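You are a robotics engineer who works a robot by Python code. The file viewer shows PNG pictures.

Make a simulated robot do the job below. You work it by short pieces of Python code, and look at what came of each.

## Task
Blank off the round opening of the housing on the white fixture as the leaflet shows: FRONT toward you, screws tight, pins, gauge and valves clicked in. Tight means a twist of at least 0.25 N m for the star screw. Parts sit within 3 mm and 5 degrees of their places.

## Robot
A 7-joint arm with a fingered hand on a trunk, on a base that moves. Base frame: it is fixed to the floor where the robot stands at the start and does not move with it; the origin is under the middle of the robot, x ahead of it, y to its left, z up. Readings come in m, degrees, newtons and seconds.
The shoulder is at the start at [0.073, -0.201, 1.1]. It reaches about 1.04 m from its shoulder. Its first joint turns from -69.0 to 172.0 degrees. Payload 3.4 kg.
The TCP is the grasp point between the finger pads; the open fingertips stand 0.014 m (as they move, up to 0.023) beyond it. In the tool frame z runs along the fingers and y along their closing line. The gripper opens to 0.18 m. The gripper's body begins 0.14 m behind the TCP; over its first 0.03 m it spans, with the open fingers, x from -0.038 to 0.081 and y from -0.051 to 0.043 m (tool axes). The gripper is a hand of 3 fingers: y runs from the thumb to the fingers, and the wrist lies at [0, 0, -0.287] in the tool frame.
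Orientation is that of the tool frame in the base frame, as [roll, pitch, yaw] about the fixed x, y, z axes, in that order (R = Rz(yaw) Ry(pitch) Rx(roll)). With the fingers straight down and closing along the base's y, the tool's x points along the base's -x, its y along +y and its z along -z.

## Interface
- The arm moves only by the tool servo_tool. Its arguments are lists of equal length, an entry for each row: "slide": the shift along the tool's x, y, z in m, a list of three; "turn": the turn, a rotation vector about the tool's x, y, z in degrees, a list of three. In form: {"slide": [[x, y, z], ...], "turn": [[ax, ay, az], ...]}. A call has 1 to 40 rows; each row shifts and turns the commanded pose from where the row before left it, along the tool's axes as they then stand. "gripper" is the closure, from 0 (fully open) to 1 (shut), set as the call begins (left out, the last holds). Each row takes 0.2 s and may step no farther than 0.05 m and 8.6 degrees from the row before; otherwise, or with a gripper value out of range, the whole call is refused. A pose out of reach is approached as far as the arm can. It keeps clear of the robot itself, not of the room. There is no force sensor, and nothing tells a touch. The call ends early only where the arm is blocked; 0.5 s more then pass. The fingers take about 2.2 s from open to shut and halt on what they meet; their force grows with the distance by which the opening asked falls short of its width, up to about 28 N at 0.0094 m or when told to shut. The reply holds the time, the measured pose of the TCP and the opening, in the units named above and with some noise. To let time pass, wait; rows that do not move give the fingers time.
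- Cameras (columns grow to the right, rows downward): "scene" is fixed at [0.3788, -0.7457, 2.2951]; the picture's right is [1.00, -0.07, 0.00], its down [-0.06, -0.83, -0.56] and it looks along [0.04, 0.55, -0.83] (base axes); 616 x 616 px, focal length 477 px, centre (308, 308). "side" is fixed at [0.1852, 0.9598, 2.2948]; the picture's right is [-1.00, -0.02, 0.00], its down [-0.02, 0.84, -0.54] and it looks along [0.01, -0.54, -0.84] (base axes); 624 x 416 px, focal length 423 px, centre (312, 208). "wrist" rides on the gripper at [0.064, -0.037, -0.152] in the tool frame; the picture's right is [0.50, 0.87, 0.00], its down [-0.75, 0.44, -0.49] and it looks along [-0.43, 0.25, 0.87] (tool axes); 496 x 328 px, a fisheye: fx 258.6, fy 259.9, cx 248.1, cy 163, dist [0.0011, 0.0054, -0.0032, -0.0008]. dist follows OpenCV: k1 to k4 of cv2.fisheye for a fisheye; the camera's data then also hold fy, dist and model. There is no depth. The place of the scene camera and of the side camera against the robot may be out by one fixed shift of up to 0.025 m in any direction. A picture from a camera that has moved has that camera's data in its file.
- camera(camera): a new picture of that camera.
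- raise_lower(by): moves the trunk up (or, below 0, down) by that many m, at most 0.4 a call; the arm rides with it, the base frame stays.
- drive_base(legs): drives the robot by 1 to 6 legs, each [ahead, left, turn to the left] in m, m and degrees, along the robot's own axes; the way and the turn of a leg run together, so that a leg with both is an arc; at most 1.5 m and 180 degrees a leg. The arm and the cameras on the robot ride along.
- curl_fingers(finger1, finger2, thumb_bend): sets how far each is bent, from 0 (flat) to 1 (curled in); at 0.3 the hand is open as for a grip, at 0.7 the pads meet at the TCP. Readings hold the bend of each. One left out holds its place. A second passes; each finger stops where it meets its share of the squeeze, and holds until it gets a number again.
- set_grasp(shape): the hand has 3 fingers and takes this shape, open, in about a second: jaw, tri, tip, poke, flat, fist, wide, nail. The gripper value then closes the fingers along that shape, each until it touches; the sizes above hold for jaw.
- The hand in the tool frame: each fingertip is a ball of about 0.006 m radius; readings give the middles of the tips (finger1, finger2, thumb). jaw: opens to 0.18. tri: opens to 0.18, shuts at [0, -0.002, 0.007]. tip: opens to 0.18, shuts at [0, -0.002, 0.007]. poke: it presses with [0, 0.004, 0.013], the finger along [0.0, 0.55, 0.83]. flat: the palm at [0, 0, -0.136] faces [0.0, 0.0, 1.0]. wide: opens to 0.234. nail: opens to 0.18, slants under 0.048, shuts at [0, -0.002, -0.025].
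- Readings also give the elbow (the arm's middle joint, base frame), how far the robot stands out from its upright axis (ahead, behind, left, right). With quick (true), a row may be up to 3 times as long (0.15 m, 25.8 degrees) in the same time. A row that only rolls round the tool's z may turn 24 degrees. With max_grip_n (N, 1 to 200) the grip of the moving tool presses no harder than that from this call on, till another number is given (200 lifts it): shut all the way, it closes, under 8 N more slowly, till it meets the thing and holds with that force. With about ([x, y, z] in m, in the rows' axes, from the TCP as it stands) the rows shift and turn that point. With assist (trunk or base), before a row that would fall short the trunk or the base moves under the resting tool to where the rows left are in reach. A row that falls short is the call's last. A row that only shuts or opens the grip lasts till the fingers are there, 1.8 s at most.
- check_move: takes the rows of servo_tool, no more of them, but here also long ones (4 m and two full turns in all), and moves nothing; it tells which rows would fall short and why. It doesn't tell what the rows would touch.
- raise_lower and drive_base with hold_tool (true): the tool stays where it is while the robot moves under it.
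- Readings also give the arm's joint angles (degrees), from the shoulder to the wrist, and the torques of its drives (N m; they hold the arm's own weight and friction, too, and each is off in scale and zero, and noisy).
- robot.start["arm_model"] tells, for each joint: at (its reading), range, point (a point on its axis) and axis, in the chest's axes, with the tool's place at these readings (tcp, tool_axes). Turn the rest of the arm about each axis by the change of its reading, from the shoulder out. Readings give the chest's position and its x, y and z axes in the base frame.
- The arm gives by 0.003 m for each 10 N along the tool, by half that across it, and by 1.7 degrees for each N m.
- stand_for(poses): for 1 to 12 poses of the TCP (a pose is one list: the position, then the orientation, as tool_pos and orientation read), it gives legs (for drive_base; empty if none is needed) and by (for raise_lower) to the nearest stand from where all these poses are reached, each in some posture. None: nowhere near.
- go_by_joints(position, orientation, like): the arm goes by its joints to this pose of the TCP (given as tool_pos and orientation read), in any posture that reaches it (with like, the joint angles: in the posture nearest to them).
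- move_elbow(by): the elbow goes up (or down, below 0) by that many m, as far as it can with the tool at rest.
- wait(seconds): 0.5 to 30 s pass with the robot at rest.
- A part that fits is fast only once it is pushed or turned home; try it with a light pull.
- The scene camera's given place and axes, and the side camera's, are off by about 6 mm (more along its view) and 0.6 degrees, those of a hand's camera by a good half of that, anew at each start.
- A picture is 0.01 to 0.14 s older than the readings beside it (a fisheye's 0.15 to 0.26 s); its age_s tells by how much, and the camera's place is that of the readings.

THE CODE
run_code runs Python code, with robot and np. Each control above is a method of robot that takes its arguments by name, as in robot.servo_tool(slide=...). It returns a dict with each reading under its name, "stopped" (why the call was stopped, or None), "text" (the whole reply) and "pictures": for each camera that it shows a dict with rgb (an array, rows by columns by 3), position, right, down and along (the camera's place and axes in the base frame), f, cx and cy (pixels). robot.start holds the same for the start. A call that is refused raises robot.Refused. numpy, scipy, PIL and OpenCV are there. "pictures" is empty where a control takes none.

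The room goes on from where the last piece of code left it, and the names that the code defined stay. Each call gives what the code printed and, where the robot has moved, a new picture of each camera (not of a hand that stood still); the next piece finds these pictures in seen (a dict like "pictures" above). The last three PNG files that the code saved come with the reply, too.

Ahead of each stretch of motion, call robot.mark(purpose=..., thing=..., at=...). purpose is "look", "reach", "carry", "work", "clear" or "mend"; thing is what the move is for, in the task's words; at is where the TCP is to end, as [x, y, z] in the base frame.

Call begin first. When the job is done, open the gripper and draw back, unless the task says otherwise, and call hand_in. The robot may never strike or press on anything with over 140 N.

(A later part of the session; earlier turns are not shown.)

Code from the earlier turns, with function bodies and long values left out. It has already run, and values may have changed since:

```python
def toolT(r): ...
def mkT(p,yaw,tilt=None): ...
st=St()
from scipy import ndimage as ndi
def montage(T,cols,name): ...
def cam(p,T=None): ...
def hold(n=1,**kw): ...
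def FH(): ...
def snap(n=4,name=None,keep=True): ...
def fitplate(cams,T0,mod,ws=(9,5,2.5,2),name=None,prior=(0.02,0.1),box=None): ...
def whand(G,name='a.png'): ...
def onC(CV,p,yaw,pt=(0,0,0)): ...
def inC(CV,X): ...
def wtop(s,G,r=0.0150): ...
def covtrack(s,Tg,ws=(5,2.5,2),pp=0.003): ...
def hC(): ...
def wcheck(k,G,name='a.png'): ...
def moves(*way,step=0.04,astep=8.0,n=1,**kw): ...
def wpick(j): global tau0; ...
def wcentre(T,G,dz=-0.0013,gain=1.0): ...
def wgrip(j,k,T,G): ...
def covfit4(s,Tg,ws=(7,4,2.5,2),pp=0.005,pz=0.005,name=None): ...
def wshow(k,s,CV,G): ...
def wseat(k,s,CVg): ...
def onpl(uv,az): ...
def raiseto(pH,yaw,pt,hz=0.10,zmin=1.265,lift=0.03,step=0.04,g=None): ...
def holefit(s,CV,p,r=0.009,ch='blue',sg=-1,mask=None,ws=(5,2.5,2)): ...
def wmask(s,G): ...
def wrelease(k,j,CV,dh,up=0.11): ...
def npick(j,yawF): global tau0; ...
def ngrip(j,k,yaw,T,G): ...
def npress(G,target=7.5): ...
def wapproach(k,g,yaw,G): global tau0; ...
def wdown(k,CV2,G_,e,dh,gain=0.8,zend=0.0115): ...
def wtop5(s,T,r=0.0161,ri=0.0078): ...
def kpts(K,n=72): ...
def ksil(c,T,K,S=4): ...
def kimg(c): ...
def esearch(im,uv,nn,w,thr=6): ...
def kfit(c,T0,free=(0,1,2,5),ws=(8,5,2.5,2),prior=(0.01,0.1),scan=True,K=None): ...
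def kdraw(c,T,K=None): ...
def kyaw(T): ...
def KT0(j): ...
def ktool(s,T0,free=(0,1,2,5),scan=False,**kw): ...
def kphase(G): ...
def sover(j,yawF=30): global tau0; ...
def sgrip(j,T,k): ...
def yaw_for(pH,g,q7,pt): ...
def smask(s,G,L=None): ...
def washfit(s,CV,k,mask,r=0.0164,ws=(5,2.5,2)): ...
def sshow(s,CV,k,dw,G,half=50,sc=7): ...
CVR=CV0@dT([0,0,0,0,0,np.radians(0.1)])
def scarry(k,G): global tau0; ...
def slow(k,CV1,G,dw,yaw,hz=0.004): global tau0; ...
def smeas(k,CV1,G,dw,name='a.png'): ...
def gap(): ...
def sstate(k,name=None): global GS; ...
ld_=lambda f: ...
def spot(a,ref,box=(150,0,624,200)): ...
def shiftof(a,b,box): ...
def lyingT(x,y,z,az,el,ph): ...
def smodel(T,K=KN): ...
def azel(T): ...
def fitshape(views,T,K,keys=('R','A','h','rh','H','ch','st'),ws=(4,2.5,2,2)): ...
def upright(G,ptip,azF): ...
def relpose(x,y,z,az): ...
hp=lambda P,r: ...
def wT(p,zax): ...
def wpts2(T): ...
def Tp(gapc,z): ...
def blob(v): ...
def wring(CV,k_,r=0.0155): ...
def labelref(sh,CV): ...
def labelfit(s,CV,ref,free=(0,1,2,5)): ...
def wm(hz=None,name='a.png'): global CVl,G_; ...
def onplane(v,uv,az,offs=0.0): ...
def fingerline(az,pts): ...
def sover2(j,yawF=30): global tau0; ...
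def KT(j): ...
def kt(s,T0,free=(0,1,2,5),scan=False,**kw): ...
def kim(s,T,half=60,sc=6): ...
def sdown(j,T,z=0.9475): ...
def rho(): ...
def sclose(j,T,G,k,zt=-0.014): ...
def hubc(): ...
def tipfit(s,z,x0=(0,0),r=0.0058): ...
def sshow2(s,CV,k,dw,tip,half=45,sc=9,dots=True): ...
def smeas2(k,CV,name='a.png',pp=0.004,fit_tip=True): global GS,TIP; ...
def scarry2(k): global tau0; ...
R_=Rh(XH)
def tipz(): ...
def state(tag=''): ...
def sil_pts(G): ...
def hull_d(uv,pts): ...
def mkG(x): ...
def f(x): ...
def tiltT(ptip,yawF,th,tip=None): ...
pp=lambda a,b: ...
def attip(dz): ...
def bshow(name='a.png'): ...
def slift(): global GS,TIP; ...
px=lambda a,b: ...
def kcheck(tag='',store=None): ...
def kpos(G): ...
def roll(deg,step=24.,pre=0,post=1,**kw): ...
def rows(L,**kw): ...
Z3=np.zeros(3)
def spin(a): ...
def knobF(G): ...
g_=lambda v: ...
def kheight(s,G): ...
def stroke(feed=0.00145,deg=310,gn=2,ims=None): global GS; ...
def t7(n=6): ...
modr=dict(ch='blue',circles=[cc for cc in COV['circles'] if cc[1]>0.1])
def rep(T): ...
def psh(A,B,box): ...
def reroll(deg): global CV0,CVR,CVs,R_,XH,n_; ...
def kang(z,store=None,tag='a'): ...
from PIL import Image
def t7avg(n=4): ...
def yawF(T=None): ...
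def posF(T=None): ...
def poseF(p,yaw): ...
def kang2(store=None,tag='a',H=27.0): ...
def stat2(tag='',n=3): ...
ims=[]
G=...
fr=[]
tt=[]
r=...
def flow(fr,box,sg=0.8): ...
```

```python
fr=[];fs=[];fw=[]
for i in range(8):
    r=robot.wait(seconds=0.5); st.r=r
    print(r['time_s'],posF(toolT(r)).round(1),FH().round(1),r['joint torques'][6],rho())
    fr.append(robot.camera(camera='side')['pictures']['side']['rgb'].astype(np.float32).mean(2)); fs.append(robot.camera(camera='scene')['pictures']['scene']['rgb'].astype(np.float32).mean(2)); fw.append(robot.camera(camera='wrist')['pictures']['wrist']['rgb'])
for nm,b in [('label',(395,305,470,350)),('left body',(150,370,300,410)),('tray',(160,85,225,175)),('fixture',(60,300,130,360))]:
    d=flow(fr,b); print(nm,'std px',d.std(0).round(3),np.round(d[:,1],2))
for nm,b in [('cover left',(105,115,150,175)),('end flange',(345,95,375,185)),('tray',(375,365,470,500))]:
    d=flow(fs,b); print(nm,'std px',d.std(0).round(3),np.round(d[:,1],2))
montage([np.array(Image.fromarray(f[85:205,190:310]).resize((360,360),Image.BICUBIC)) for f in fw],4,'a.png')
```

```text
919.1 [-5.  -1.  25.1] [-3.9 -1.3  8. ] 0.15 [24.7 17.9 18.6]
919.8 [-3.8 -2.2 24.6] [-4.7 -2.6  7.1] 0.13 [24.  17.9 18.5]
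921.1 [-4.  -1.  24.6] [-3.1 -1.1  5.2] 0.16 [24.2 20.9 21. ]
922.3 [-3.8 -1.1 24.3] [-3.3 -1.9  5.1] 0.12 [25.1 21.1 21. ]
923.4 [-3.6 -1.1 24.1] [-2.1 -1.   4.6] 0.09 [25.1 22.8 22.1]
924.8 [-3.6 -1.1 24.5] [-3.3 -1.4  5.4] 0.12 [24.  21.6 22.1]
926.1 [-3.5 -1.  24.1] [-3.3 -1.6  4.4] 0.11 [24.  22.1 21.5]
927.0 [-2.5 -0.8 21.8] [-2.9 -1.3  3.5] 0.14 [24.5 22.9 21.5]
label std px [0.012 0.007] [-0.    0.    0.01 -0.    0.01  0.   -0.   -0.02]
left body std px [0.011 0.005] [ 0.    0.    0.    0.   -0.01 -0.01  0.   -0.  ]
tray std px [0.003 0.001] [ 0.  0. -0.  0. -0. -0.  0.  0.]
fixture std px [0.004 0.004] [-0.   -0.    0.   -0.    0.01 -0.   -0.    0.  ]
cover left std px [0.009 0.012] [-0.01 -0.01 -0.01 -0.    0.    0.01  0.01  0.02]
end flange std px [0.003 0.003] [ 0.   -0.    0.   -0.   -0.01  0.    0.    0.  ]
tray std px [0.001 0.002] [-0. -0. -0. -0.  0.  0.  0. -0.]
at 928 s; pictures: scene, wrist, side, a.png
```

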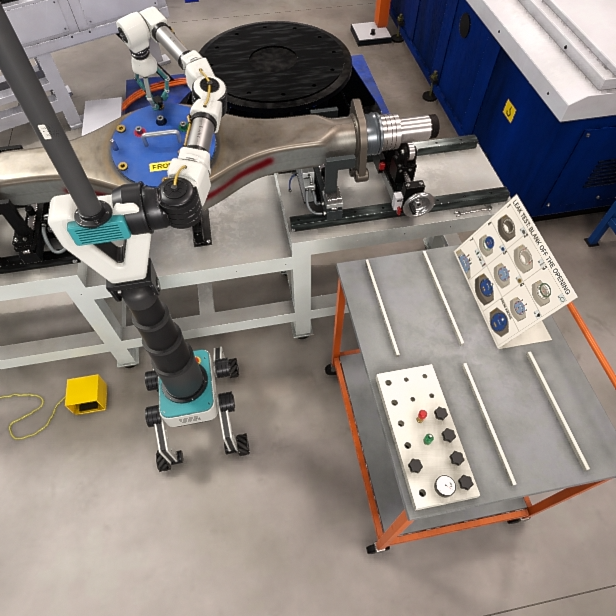

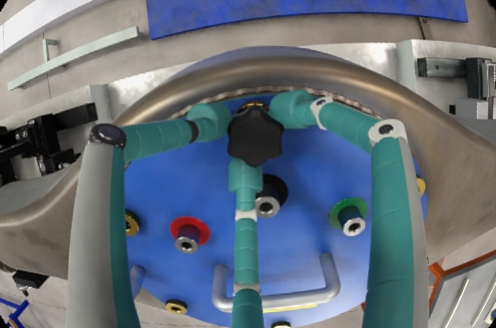

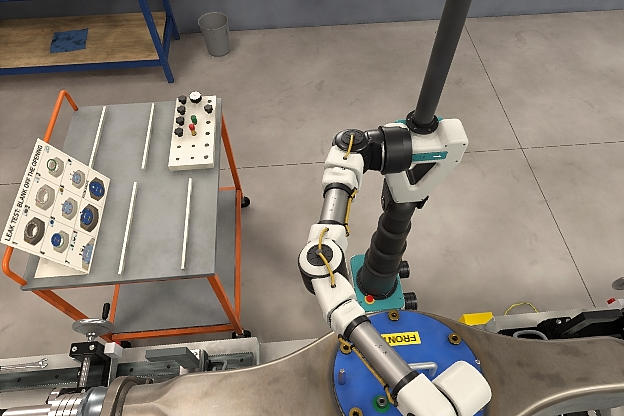

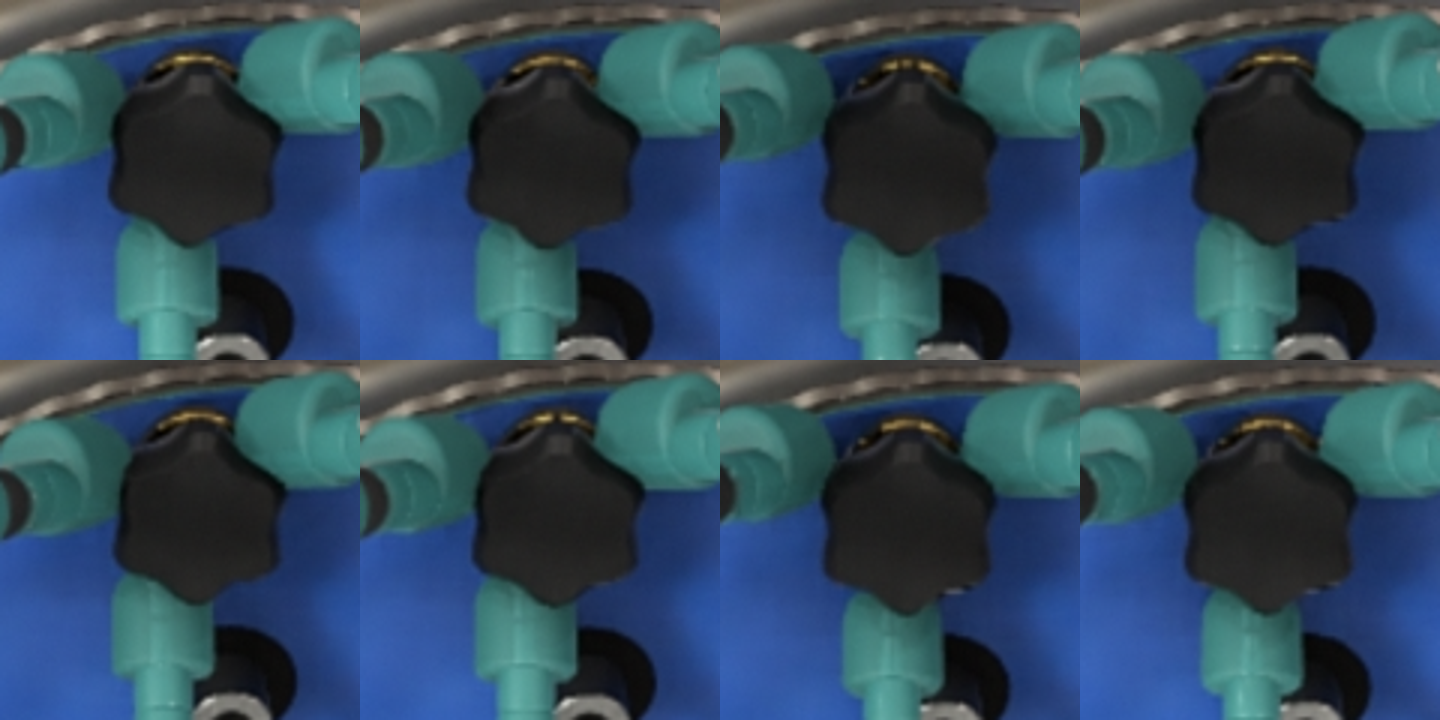

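```python
B=np.array([(b,np.hypot(t[0],t[1])*1000,t[2]*1000,i) for r in st.log if r.get('shape')=='jaw' and 'bend' in r for i,(b,t) in enumerate(zip(r['bend'],r['fingertips']))])
for b in np.unique(B[:,0]):
    if b>0.55:
        m=B[:,0]==b; print(b,m.sum(),[ (round(B[m&(B[:,3]==i),1].mean(),1),round(B[m&(B[:,3]==i),2].mean(),1)) if (m&(B[:,3]==i)).any() else None for i in range(3)])
print(robot.start['text'][:3000])
```

```text
0.56 1 [None, (np.float64(37.0), np.float64(7.7)), None]
0.57 11 [(np.float64(34.9), np.float64(6.6)), (np.float64(34.5), np.float64(7.8)), (np.float64(34.2), np.float64(7.1))]
0.58 21 [(np.float64(34.4), np.float64(6.8)), (np.float64(33.6), np.float64(6.7)), (np.float64(32.4), np.float64(6.4))]
0.59 37 [(np.float64(30.5), np.float64(7.5)), (np.float64(31.1), np.float64(7.2)), (np.float64(30.4), np.float64(7.2))]
0.6 66 [(np.float64(29.1), np.float64(7.0)), (np.float64(29.2), np.float64(7.2)), (np.float64(28.9), np.float64(7.3))]
0.61 45 [(np.float64(27.7), np.float64(7.6)), (np.float64(27.1), np.float64(6.9)), (np.float64(25.9), np.float64(7.2))]
0.62 33 [(np.float64(24.8), np.float64(7.1)), (np.float64(24.3), np.float64(7.2)), (np.float64(22.9), np.float64(6.9))]
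0.63 95 [(np.float64(22.3), np.float64(6.8)), (np.float64(22.1), np.float64(6.8)), (np.float64(20.6), np.float64(6.9))]
0.64 120 [(np.float64(20.1), np.float64(7.2)), (np.float64(20.0), np.float64(7.1)), (np.float64(18.8), np.float64(6.6))]
0.65 161 [(np.float64(17.8), np.float64(7.5)), (np.float64(17.7), np.float64(7.2)), (np.float64(17.7), np.float64(7.2))]
0.66 80 [(np.float64(16.4), np.float64(6.0)), (np.float64(16.1), np.float64(6.6)), (np.float64(15.7), np.float64(7.5))]
0.67 70 [(np.float64(13.5), np.float64(6.0)), (np.float64(14.1), np.float64(6.7)), (np.float64(10.9), np.float64(6.6))]
0.68 27 [(np.float64(12.6), np.float64(6.5)), (np.float64(11.0), np.float64(6.9)), (np.float64(7.6), np.float64(5.4))]
0.69 38 [(np.float64(8.9), np.float64(6.1)), (np.float64(9.5), np.float64(5.3)), (np.float64(5.7), np.float64(5.8))]
0.7 28 [(np.float64(7.6), np.float64(6.0)), (np.float64(7.0), np.float64(6.0)), (np.float64(5.4), np.float64(4.7))]
0.71 27 [(np.float64(4.5), np.float64(5.1)), (np.float64(3.5), np.float64(6.1)), None]
0.72 5 [(np.float64(6.3), np.float64(3.8)), (np.float64(2.7), np.float64(4.0)), (np.float64(1.2), np.float64(4.5))]
0.73 2 [(np.float64(9.3), np.float64(3.4)), None, None]
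0.74 3 [None, None, (np.float64(3.3), np.float64(5.8))]
0.75 3 [None, (np.float64(15.8), np.float64(-0.1)), (np.float64(1.3), np.float64(3.6))]
0.77 2 [None, (np.float64(21.1), np.float64(-2.5)), (np.float64(0.6), np.float64(1.8))]
0.79 1 [None, (np.float64(29.5), np.float64(-6.1)), None]
0.81 1 [None, None, (np.float64(20.3), np.float64(-6.0))]
0.82 1 [(np.float64(36.8), np.float64(-13.6)), None, None]
time_s: 0.0
tool_pos: [0.3465, -0.3955, 1.3047]
orientation: [179.8, -0.2, 180.0]
grip_width: 0.1801
shape: jaw
bend: [0.3, 0.3, 0.3]
fingertips: [[0.0827, 0.0479, 0.0068], [-0.0823, 0.0479, 0.0068], [0.0, -0.0963, 0.0071]]
joint angles: [23.6, 146.5, 3.2, 77.9, -35.5, 115.2, 85.5]
joint torques: [5.28, 17.04, 6.13, -4.34, 0.49, -0.07, 0.09]
elbow: [0.0286, -0.4105, 1.4219]
trunk travel left (down, up): [-0.209, 0.333]
robot x, y, heading: [-0.0012, 0.0031, 0.2]
stands out: [0.438, 0.272, 0.262, 0.511]
chest position: [0.0553, -0.0053, 1.1037]
chest axes: [[0.9838, 0.0009, -0.1793], [0.0, 1.0, 0.0049], [0.1793, -0.0049, 0.9838]]
at 928 s; pictures: none, as the robot has not moved
```

```python
def curl(b,b2=None,b3=None):
    r=robot.curl_fingers(finger1=b,finger2=b if b2 is None else b2,thumb_bend=b if b3 is None else b3); st.r=r; st.log.append({k_:v for k_,v in r.items() if k_!='pictures'}); return r
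def stat1(tag=''):
    tp=np.array(st.r['fingertips']); print(tag,st.r['time_s'],'q7',st.r['joint angles'][6],'t7',st.r['joint torques'][6],'F',FH().round(1),'pos',posF(toolT(st.r)).round(1),'rho',rho(),'az',np.round((np.degrees(np.arctan2(tp[:,1],tp[:,0]))-[30,150,-90]),0),'z',np.round(tp[:,2]*1000,1))
def w1(t=0.5): st.r=robot.wait(seconds=t); st.log.append({k_:v for k_,v in st.r.items() if k_!='pictures'})
ims=[]
rows([(Z3,0),(Z3,0),(Z3,-22),(Z3,0),(Z3,0)],gripper=0.77); stat1('open'); G=kang2(ims)
if abs(kphase(G))>3: rows([(Z3,kphase(G)),(Z3,0)])
tau0=np.array(st.r['joint torques'])
curl(0.645); stat1('curl')
for i in range(3): w1(); stat1('  wait')
G=kang2(ims); montage(ims,2,'a.png')
```

```text
open 932.8 q7 -43.4 t7 -0.01 F [0.2 0.2 0.2] pos [-1.7 -1.1 20.3] rho [27.2 27.3 26.6] az [-2.  2.  1.] z [7.4 7.1 6.7]
   phase -11.4 knob angle 5.2 xy [0.3 1.8] {'n': 95, 'good': 73, 'med': 0.23}
curl 934.6 q7 -54.7 t7 -0.02 F [0.9 1.1 4.5] pos [-1.7 -1.4 21.8] rho [23.2 21.9 21.5] az [-0. -0.  1.] z [7.6 8.4 6.4]
  wait 935.2 q7 -54.8 t7 0.04 F [0.5 1.4 3.2] pos [-2.1 -0.8 20.7] rho [23.2 21.9 21.1] az [-0. -0. -1.] z [7.6 8.4 7. ]
  wait 935.9 q7 -54.8 t7 0.0 F [0.4 0.9 4.1] pos [-2.2 -0.7 20.9] rho [23.2 21.9 22.1] az [-0. -0.  1.] z [7.6 8.4 7.5]
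  wait 936.5 q7 -54.8 t7 0.08 F [0.9 0.5 3.9] pos [-2.1 -0.7 21. ] rho [23.2 21.9 22.1] az [-0. -0.  1.] z [7.6 8.4 7.5]
   phase -0.1 knob angle 5.1 xy [-0.   1.5] {'n': 69, 'good': 57, 'med': 0.24}
at 937 s; pictures: scene, wrist, side, a.png
```

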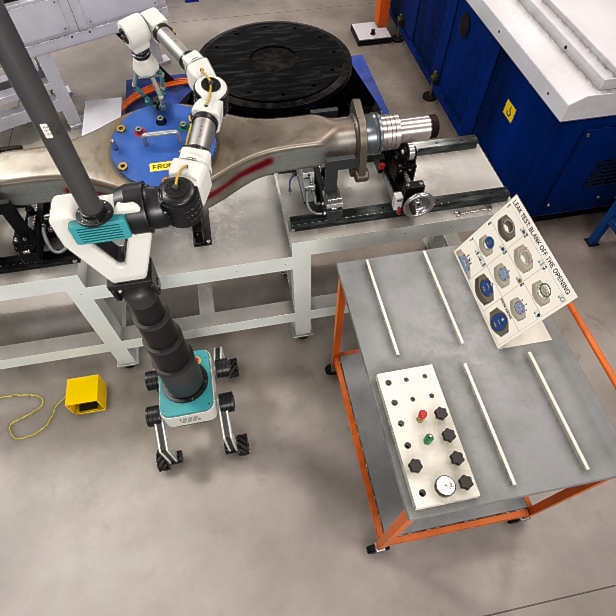

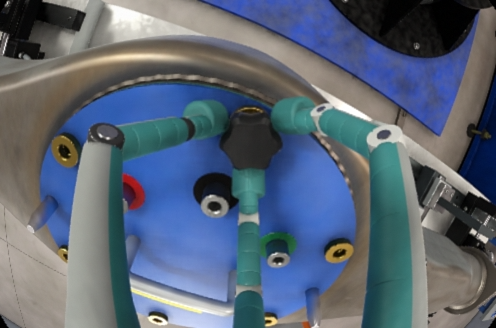

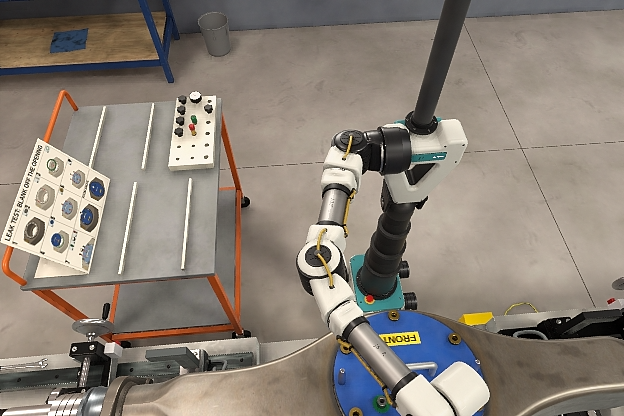

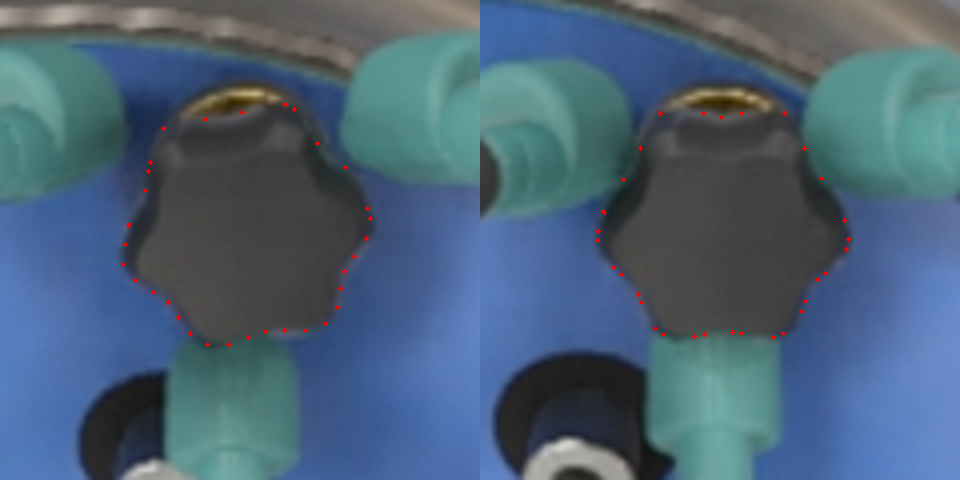

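```python
ims=[]
curl(0.665); stat1('curl'); w1(); stat1('  wait')
if rho().min()>16 and posF(toolT(st.r))[2]<29:
    for i in range(3):
        rows([(Z3,10),(Z3,0)]); stat1('turn'); w1(); stat1('  wait'); G=kang2(ims)
        if rho().min()<16 or G is None or kphase(G)<-20 or st.r['joint torques'][6]>0.5: break
    montage(ims,3,'a.png')
```

```text
curl 941.7 q7 -55.0 t7 0.04 F [ 1.   1.8 12.1] pos [-3.3 -1.1 25.3] rho [20.9 19.2 17.5] az [2. 0. 0.] z [8.7 8.5 8.4]
  wait 942.3 q7 -55.1 t7 0.06 F [ 1.6  1.3 14.9] pos [-3.2 -1.3 25.2] rho [21.3 18.7 17.5] az [-1. -2.  0.] z [7.9 8.2 8.4]
turn 943.6 q7 -45.4 t7 0.12 F [ 1.  -0.6 13.7] pos [-2.8 -0.6 25. ] rho [22.2 18.7 17.5] az [-7. -2.  0.] z [7.9 8.2 8.4]
  wait 944.2 q7 -45.3 t7 0.11 F [ 0.9 -0.6 12.1] pos [-2.4 -2.9 25.6] rho [22.2 18.7 17.5] az [-7. -2.  0.] z [7.9 8.2 8.4]
   phase -13.1 knob angle 1.6 xy [1.  2.2] {'n': 63, 'good': 47, 'med': 0.37}
turn 945.9 q7 -35.6 t7 0.14 F [-0.7 -1.4 10. ] pos [-2.4 -2.9 25.9] rho [23.6 19.6 19. ] az [-5. -5.  1.] z [9.1 8.1 8.3]
  wait 946.5 q7 -35.5 t7 0.09 F [-1.4  1.7  9.9] pos [-4.6 -1.6 24.7] rho [23.6 18.6 16.6] az [-5. 10. -1.] z [9.1 7.4 8.2]
   phase -23.8 knob angle 0.7 xy [2.3 3.4] {'n': 65, 'good': 50, 'med': 0.28}
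at 947 s; pictures: scene, wrist, side, a.png
```

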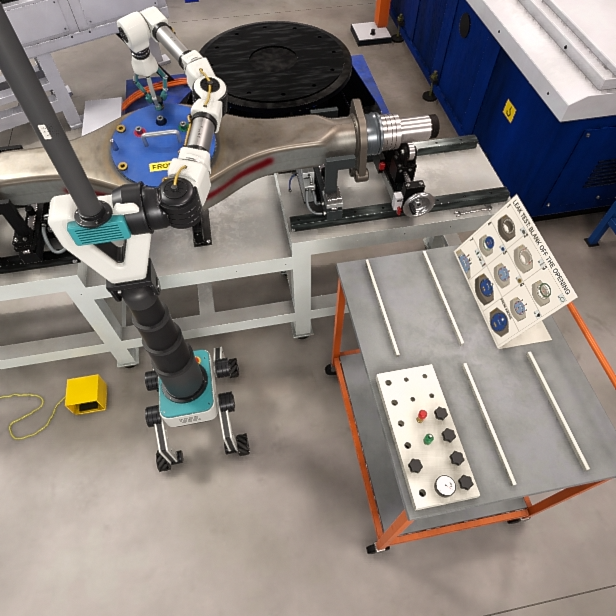

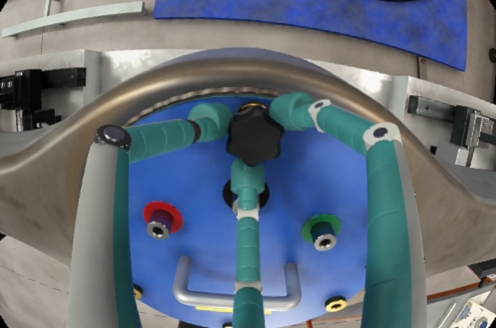

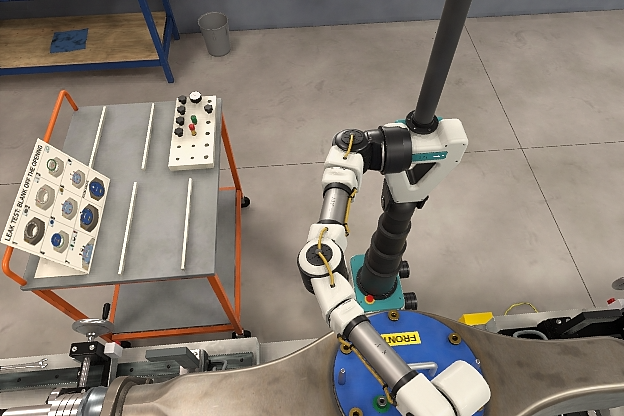

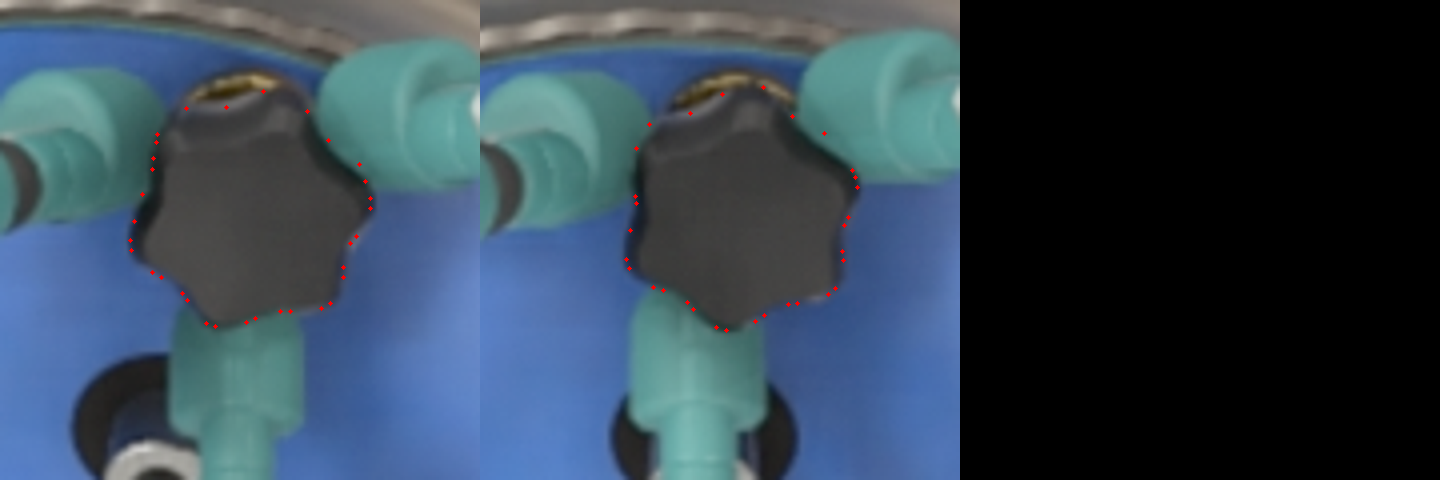

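```python
out=[]
for s in st.views:
    if s.get('name') and s['name'].startswith('k ') and s['rd']['time_s']>745:
        z=(posF(s['Tm'])[2]-27)/1000; G0=np.diag([1.,-1,-1,1]); G0[:3,3]=[0,0.0005,z]
        import io,contextlib
        with contextlib.redirect_stdout(io.StringIO()): T,G=kt(s,s['T']@G0,free=(0,1,5),scan=True)
        if T is None: continue
        M=R_.T@T[:3,:3]; a=(-np.degrees(np.arctan2(M[1,0],M[0,0])))%60; Mh=R_.T@s['Tm'][:3,:3]; yh=-np.degrees(np.arctan2(Mh[1,0],Mh[0,0])); q7=s['rd']['joint angles'][6]
        print(s['rd']['time_s'],'q7',q7,'hand cw',round(yh,1),'diff',round((yh-q7)%360,1),'phase',round(kphase(G),1),'KNOB',round(a,1),'old',round((q7+kphase(G))%60,1),'t7',s['rd']['joint torques'][6],'z',round(posF(s['Tm'])[2],1),'xy',posF(T)[:2].round(1))
```

```text
745.7 q7 58.3 hand cw 29.0 diff 330.7 phase -3.9 KNOB 25.1 old 54.4 t7 0.05 z 31.4 xy [-2.4  0.4]
747.4 q7 160.0 hand cw 130.9 diff 330.9 phase 14.6 KNOB 25.5 old 54.6 t7 -0.04 z 30.3 xy [2.6 1.6]
753.9 q7 51.5 hand cw 21.7 diff 330.2 phase 3.3 KNOB 24.9 old 54.8 t7 0.05 z 29.2 xy [-2.9  0.3]
754.9 q7 55.0 hand cw 25.4 diff 330.4 phase 0.8 KNOB 26.2 old 55.8 t7 0.02 z 24.5 xy [-2.9  0.1]
756.3 q7 54.9 hand cw 25.6 diff 330.7 phase 0.5 KNOB 26.1 old 55.4 t7 0.02 z 34.1 xy [-3.3  0.2]
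763.7 q7 59.3 hand cw 30.2 diff 330.9 phase -3.3 KNOB 26.9 old 56.0 t7 0.13 z 37.3 xy [-0.1  1.6]
765.4 q7 64.4 hand cw 35.2 diff 330.8 phase -3.1 KNOB 32.1 old 1.3 t7 0.11 z 36.9 xy [0.2 2. ]
767.3 q7 69.2 hand cw 40.3 diff 331.1 phase -3.6 KNOB 36.7 old 5.6 t7 0.09 z 37.3 xy [-2.   2.5]
773.0 q7 60.0 hand cw 30.6 diff 330.6 phase 3.7 KNOB 34.3 old 3.7 t7 0.0 z 26.0 xy [-0.7  3.9]
773.8 q7 61.2 hand cw 34.3 diff 333.1 phase 0.5 KNOB 34.8 old 1.7 t7 0.06 z 20.4 xy [0.8 4.5]
775.7 q7 61.0 hand cw 34.3 diff 333.3 phase -0.2 KNOB 34.1 old 0.8 t7 0.03 z 25.8 xy [-0.2  4.5]
780.5 q7 67.0 hand cw 40.1 diff 333.1 phase -6.5 KNOB 33.6 old 0.5 t7 0.05 z 25.3 xy [-0.1  3.7]
782.5 q7 72.9 hand cw 46.1 diff 333.2 phase -12.0 KNOB 34.0 old 0.9 t7 0.13 z 23.7 xy [1.1 3.7]
784.3 q7 78.9 hand cw 51.9 diff 333.0 phase -17.6 KNOB 34.3 old 1.3 t7 0.15 z 24.8 xy [-0.3  3.5]
786.3 q7 84.5 hand cw 57.8 diff 333.3 phase -20.9 KNOB 36.9 old 3.6 t7 0.22 z 25.8 xy [0.  2.9]
788.2 q7 90.6 hand cw 63.7 diff 333.1 phase -23.0 KNOB 40.7 old 7.6 t7 0.23 z 26.3 xy [-0.1  2.1]
793.2 q7 67.8 hand cw 40.9 diff 333.1 phase 4.2 KNOB 45.0 old 12.0 t7 -0.01 z 22.1 xy [-0.4  2.7]
794.1 q7 73.4 hand cw 45.4 diff 332.0 phase 0.1 KNOB 45.5 old 13.5 t7 0.07 z 16.1 xy [-1.4  3. ]
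796.2 q7 73.7 hand cw 45.3 diff 331.6 phase -15.1 KNOB 30.2 old 58.6 t7 0.06 z 12.1 xy [-2.   0.7]
796.2 q7 73.7 hand cw 45.3 diff 331.6 phase -8.9 KNOB 36.4 old 4.8 t7 0.06 z 12.1 xy [-2.7  0.6]
800.2 q7 81.5 hand cw 52.8 diff 331.3 phase -20.2 KNOB 32.6 old 1.3 t7 0.13 z 11.8 xy [-2.3  0.6]
802.5 q7 89.6 hand cw 61.2 diff 331.6 phase -29.4 KNOB 31.8 old 0.2 t7 0.07 z 11.9 xy [-3.1  0.2]
804.9 q7 97.9 hand cw 69.2 diff 331.3 phase 28.0 KNOB 37.2 old 5.9 t7 0.22 z 12.4 xy [-3.1 -0.3]
807.0 q7 105.8 hand cw 77.0 diff 331.2 phase 26.6 KNOB 43.6 old 12.4 t7 0.19 z 12.2 xy [-3.   0.2]
809.3 q7 113.5 hand cw 85.1 diff 331.6 phase 28.1 KNOB 53.2 old 21.6 t7 0.07 z 11.3 xy [-3.1  0.4]
816.7 q7 121.6 hand cw 93.0 diff 331.4 phase -28.5 KNOB 4.6 old 33.1 t7 0.29 z 10.5 xy [-2.3 -0.4]
822.5 q7 129.9 hand cw 101.0 diff 331.1 phase -8.8 KNOB 32.2 old 1.1 t7 0.12 z 12.3 xy [-1.7  0.9]
825.2 q7 137.5 hand cw 109.0 diff 331.5 phase -18.6 KNOB 30.4 old 58.9 t7 -0.01 z 14.1 xy [-1.8  2.8]
827.1 q7 145.8 hand cw 117.5 diff 331.7 phase -22.2 KNOB 35.2 old 3.6 t7 0.16 z 14.3 xy [-2.3 -0.5]
834.1 q7 60.4 hand cw 32.6 diff 332.2 phase -1.6 KNOB 31.0 old 58.8 t7 0.06 z 14.5 xy [-2.2  0.2]
837.3 q7 60.4 hand cw 33.4 diff 333.0 phase 24.8 KNOB 58.2 old 25.2 t7 -0.15 z 5.0 xy [-6.1 -5.7]
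839.9 q7 60.4 hand cw 32.5 diff 332.1 phase 13.6 KNOB 46.1 old 14.0 t7 -0.01 z 14.3 xy [-3.  0.]
844.0 q7 76.1 hand cw 46.3 diff 330.2 phase -1.4 KNOB 44.8 old 14.7 t7 0.05 z 12.8 xy [-3.6 -0.3]
847.3 q7 90.7 hand cw 61.1 diff 330.4 phase -8.7 KNOB 52.4 old 22.0 t7 0.11 z 12.4 xy [-2.3 -0.5]
850.4 q7 105.8 hand cw 76.1 diff 330.3 phase -13.2 KNOB 2.9 old 32.6 t7 0.06 z 13.2 xy [-2.7  0.1]
856.2 q7 120.6 hand cw 91.0 diff 330.4 phase -17.0 KNOB 14.0 old 43.6 t7 0.11 z 12.5 xy [-2.4  1.1]
859.7 q7 135.6 hand cw 106.2 diff 330.6 phase -17.6 KNOB 28.6 old 58.0 t7 0.1 z 11.0 xy [-1.6 -0.4]
862.8 q7 145.3 hand cw 116.0 diff 330.7 phase -20.1 KNOB 36.0 old 5.2 t7 0.07 z 11.2 xy [-1.8 -0.5]
865.1 q7 155.7 hand cw 126.2 diff 330.5 phase -17.1 KNOB 49.2 old 18.6 t7 0.07 z 12.5 xy [-1.3 -0.6]
873.1 q7 -101.1 hand cw -130.8 diff 330.3 phase -1.9 KNOB 47.2 old 17.0 t7 0.06 z 14.4 xy [0.8 0.1]
878.7 q7 -82.9 hand cw -112.9 diff 330.0 phase -21.4 KNOB 45.6 old 15.7 t7 0.11 z 16.4 xy [-1.   0.7]
882.6 q7 -62.4 hand cw -92.6 diff 329.8 phase 17.3 KNOB 44.7 old 14.9 t7 -0.17 z 17.1 xy [-1.8 -0.9]
891.0 q7 -37.7 hand cw -67.9 diff 329.8 phase -11.5 KNOB 40.6 old 10.8 t7 0.14 z 16.3 xy [-1.9 -0.2]
893.9 q7 -29.9 hand cw -60.1 diff 329.8 phase -20.7 KNOB 39.2 old 9.4 t7 0.17 z 15.7 xy [-1.1 -0.2]
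898.1 q7 -21.7 hand cw -52.1 diff 329.6 phase -21.8 KNOB 46.2 old 16.5 t7 0.15 z 14.1 xy [-0.9  0.7]
904.1 q7 -43.8 hand cw -73.5 diff 330.3 phase 2.5 KNOB 48.9 old 18.7 t7 0.1 z 22.0 xy [-0.8 -1.4]
907.5 q7 -41.6 hand cw -71.3 diff 330.3 phase -2.2 KNOB 46.5 old 16.2 t7 0.04 z 24.9 xy [-1.   0.6]
912.0 q7 -31.8 hand cw -61.5 diff 330.3 phase -12.4 KNOB 46.0 old 15.8 t7 0.06 z 22.3 xy [-0.2  2.7]
916.6 q7 -22.2 hand cw -51.6 diff 330.6 phase -26.0 KNOB 42.3 old 11.8 t7 0.04 z 24.4 xy [ 2.5 -0.4]
932.8 q7 -43.4 hand cw -73.3 diff 330.1 phase -11.4 KNOB 35.3 old 5.2 t7 -0.01 z 20.3 xy [-0.2 -0.6]
936.5 q7 -54.8 hand cw -84.8 diff 330.0 phase -0.1 KNOB 35.1 old 5.1 t7 0.08 z 21.0 xy [-0.5 -0.5]
944.2 q7 -45.3 hand cw -74.9 diff 330.4 phase -13.1 KNOB 32.0 old 1.6 t7 0.11 z 25.6 xy [0.4 0.1]
946.5 q7 -35.5 hand cw -65.2 diff 330.3 phase -23.8 KNOB 31.0 old 0.7 t7 0.09 z 24.7 xy [2.  0.4]
at 947 s; pictures: none, as the robot has not moved
```

```python
ims=[]
rows([(Z3,0),(Z3,0),([0.0005,0,0.008],3),([0.0005,0,0.008],3),([0,0,0.007],0)],gripper=0.77); print(posF())
rows([(Z3,0)]*2+[([0,0,-0.002],0),(Z3,0),(Z3,0)],gripper=0.905); stat1('over'); tau0=np.array(st.r['joint torques']); G=kang2(ims)
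rows([([0,0,-0.004],0)]*2+[(Z3,0)]*2); stat1('touch'); print(posF()); G=kang2(ims)
montage(ims,2,'a.png')
```

```text
[-1.  -0.3 44. ]
over 952.2 q7 -29.4 t7 0.03 F [0.8 0.2 3.8] pos [-1.1 -1.3 44. ] rho [15.  15.1 14.5] az [-1. -3.  1.] z [7.1 6.8 7.5]
   phase 29.5 knob angle 0.1 xy [-0.7 -0.1] {'n': 42, 'good': 34, 'med': 0.16}
touch 954.3 q7 -29.6 t7 -0.05 F [ 1.6 -0.5 14.1] pos [-2.1 -1.2 42. ] rho [15.3 15.1 14.5] az [ 3. -3.  1.] z [7.1 6.8 7.5]
[-1.  -0.3 34. ]
   phase 27.9 knob angle 58.3 xy [ 1.1 -0.3] {'n': 43, 'good': 33, 'med': 0.15}
at 955 s; pictures: scene, wrist, side, a.png
```

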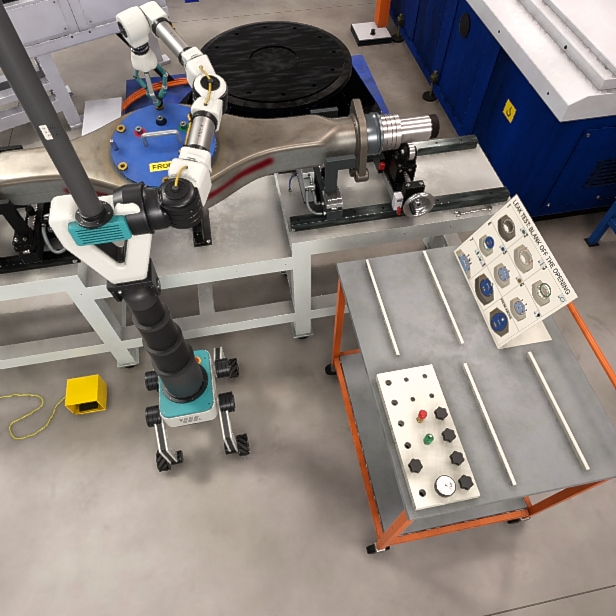

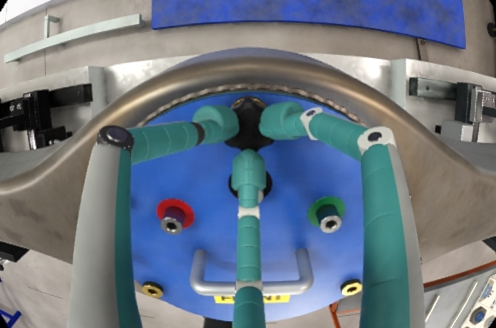

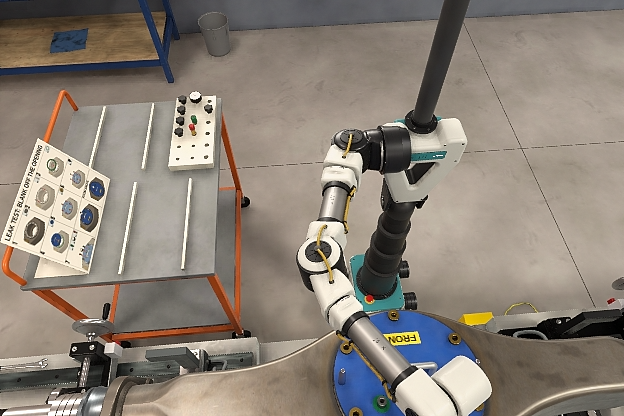

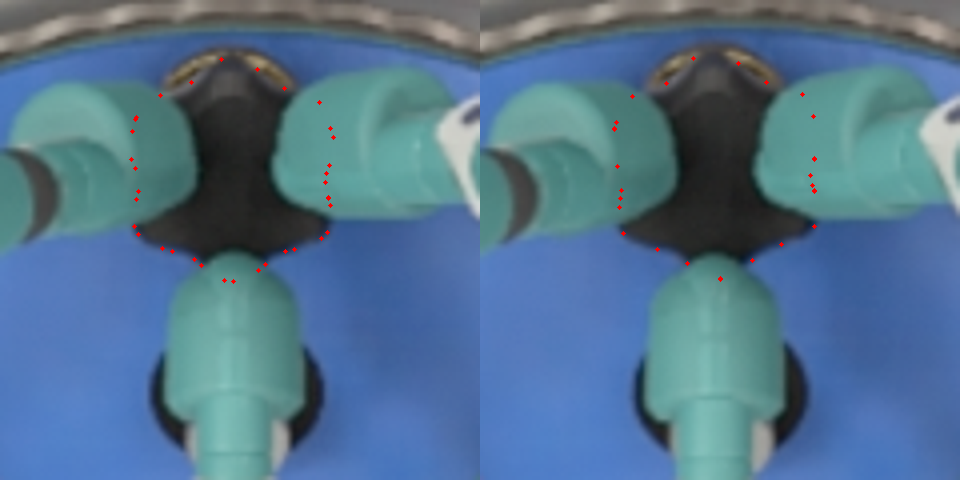

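```python
ims=[]
rows([([0,0,-0.003],0)]*2+[(Z3,15),(Z3,0)]); stat1('turn'); G=kang2(ims)
for i in range(3):
    if st.r['joint torques'][6]>0.42 or rho().min()<9 or rho().max()>20: break
    rows([(Z3,15),(Z3,0)]); stat1('turn'); G=kang2(ims)
montage(ims,2,'a.png')
```

```text
turn 959.5 q7 -14.6 t7 0.02 F [ 1.1  2.8 20.4] pos [-1.3 -1.  39.6] rho [8.6 8.9 8.9] az [-0. -7. -4.] z [4.9 3.9 4.7]
   phase 5.0 knob angle 50.4 xy [ 1.8 -1.1] {'n': 25, 'good': 16, 'med': 0.34}
at 960 s; pictures: scene, wrist, side, a.png
```

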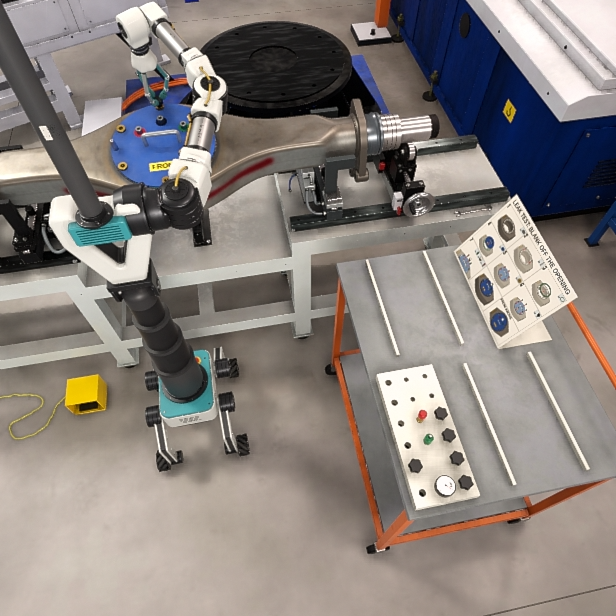

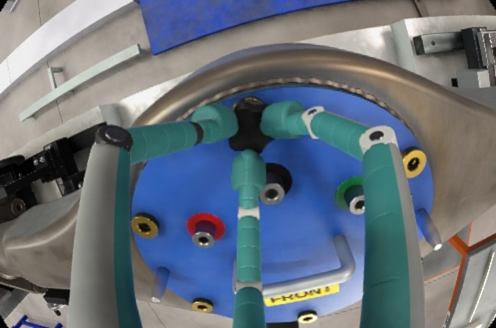

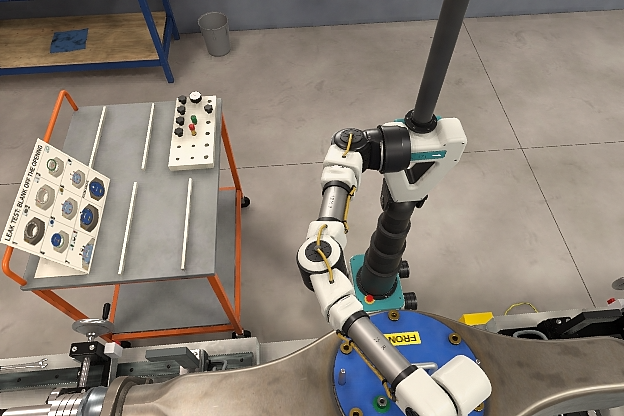

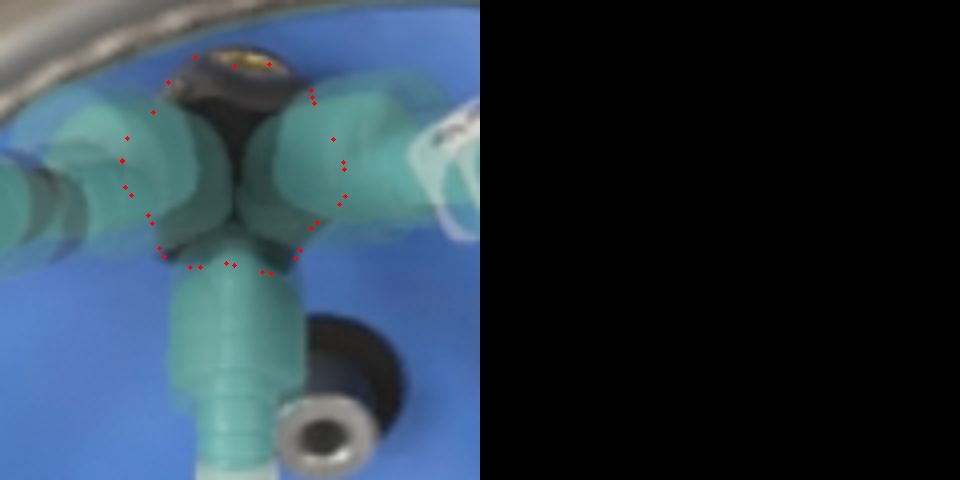

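```python
rows([([0,0,0.015],0)]*2+[([0,0,0.01],0),(Z3,0)]); stat1('up')
st.r=robot.set_grasp(shape='poke'); print(st.r['text']); hold(2,quiet=True); stat1('poke'); tau0=np.array(st.r['joint torques'])
ims=[]; G=kang2(ims,H=28.5); s=snap(3,'tilt'); T=fitplate([cam(s)],CVR,modr); rep(T); montage(ims,1,'a.png')
```

```text
up 961.5 q7 -14.2 t7 0.05 F [-0.4  0.7 -2.6] pos [-0.6  0.8 68.9] rho [15.5 14.7 15.1] az [ 2.  2. -2.] z [7.2 8.2 6.5]
time_s: 963.1
tool_pos: [-0.0769, 0.8672, 1.2854]
orientation: [-170.9, -8.7, 49.8]
grip_width: 0.0
shape: poke
bend: [0.75, 0.75, 0.7]
fingertips: [[0.0126, 0.0073, -0.0441], [-0.0105, 0.0062, -0.0421], [0.0001, 0.0046, 0.0066]]
joint angles: [101.3, 22.9, -79.9, 52.5, -97.3, 96.9, -14.2]
joint torques: [31.68, -2.26, 9.03, 0.69, 0.45, -0.39, 0.01]
elbow: [0.1618, 0.5495, 1.4676]
trunk travel left (down, up): [-0.496, 0.046]
robot x, y, heading: [-0.1085, 0.1294, 97.4]
stands out: [0.781, 0.284, 0.271, 0.404]
chest position: [-0.1059, 0.1388, 1.3911]
chest axes: [[-0.1275, 0.9918, -0.005], [-0.9918, -0.1275, 0.0034], [0.0027, 0.0054, 1.0]]
poke 963.7 q7 -14.2 t7 0.09 F [-0.5  0.1 -2.7] pos [-0.7  0.8 68.8] rho [16.3 15.4  0.4] az [-1. -1. 90.] z [-45.6 -48.1   8.5]
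   phase 11.3 knob angle 57.1 xy [ 0.  -0.9] {'n': 72, 'good': 49, 'med': 0.23}
  plate: n [156] med px 0.13
   vs CVR [0.8 2.4 0.6] [-0.    0.69  0.06] tilt 11.88
at 964 s; pictures: scene, wrist, side, a.png
```

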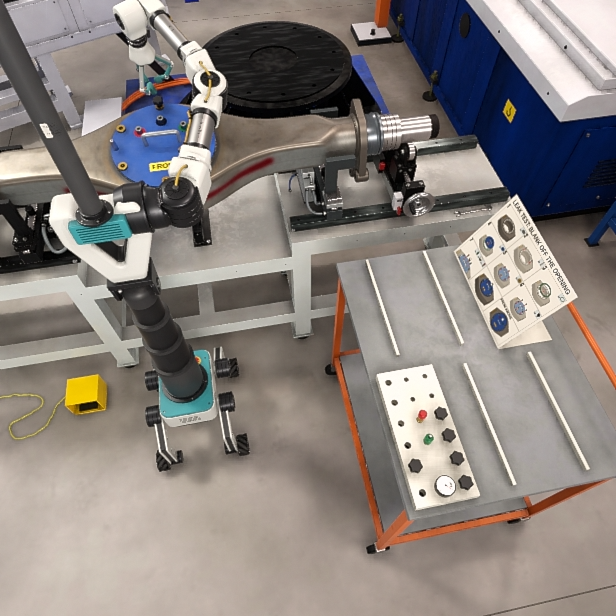

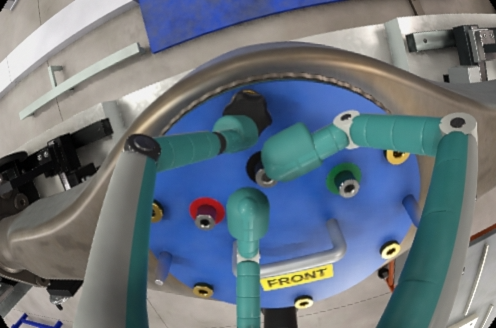

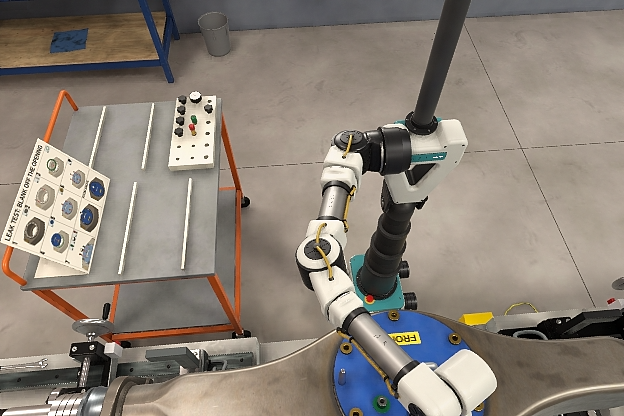

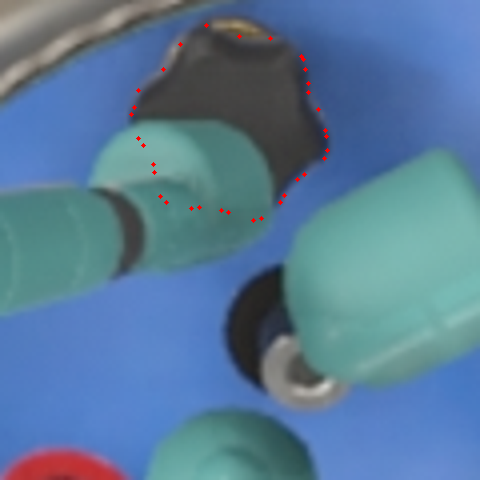

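```python
def orb(c,yaw,d,z,t=0):
    "thumb at distance d from the knob's axis c (mm), shifted t along the tool's x"
    M=mkT([0,0,0],yaw)[:3,:3]; p=np.r_[c[:2],z]-d*M[:,1]+t*M[:,0]; return poseF(p,yaw)
def twist(c):
    F=-FH(); p=posF(toolT(st.r)); M=R_.T@st.T[:3,:3]; tip=p+M@np.array(st.r['fingertips'][2])*1000; r=tip[:2]-c[:2]; u=r/np.linalg.norm(r)
    Ft=F[0]*u[1]-F[1]*u[0]; Fn=-(F[:2]@u); return dict(N=round(Fn,1),T=round(Ft,1),Fz=round(F[2],1),tw=round(Ft*np.linalg.norm(r)/1000,2),r=round(np.linalg.norm(r),1),az=round(np.degrees(np.arctan2(r[1],r[0])),1),z=round(tip[2],1))
s=st.views[-2]; c=posF(s['T']@G)[:2]; y1=yawF()-kphase(G); print(c,y1)
robot.mark(purpose='work',thing='star screw (back)',at=[round(float(x),3) for x in orb(c,y1,22,27)[:3,3]])
moves(orb(c,y1,29,48),orb(c,y1,29,27),step=0.015,n=2); tau0=np.array(st.r['joint torques']); stat1('beside')
ims=[]; G=kang2(ims); 
moves(orb(c,y1,17,27),step=0.006,n=2); stat1('in'); print(twist(c)); w1(); stat1('  wait'); print(twist(c)); G=kang2(ims); montage(ims,2,'a.png')
```

```text
[-1.5897  0.4032] 32.62644723898617
beside 965.3 q7 -6.8 t7 0.0 F [0. 0. 0.] pos [-17.2  26.2  26.4] rho [16.3 15.4  0.4] az [-1. -1. 90.] z [-45.6 -48.1   8.5]
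kfit failed
   no knob fit
in 966.1 q7 -5.1 t7 -0.02 F [-2.5  2.7  1.6] pos [-12.2  17.   28.3] rho [16.3 15.4  2.1] az [-1. -1.  5.] z [-45.6 -48.1   7.8]
{'N': np.float64(3.6), 'T': np.float64(0.6), 'Fz': np.float64(-1.6), 'tw': np.float64(0.01), 'r': np.float64(21.8), 'az': np.float64(122.2), 'z': np.float64(20.5)}
  wait 966.8 q7 -5.2 t7 0.01 F [-2.4  3.4  2. ] pos [-10.9  16.8  27.9] rho [15.4 15.4  3. ] az [-4. -1.  8.] z [-45.8 -48.1   7.4]
{'N': np.float64(4.1), 'T': np.float64(0.4), 'Fz': np.float64(-2.0), 'tw': np.float64(0.01), 'r': np.float64(21.9), 'az': np.float64(119.0), 'z': np.float64(20.5)}
   phase 20.2 knob angle 15.0 xy [ 3.3 -0.9] {'n': 27, 'good': 14, 'med': 0.47}
at 967 s; pictures: scene, wrist, side, a.png
```

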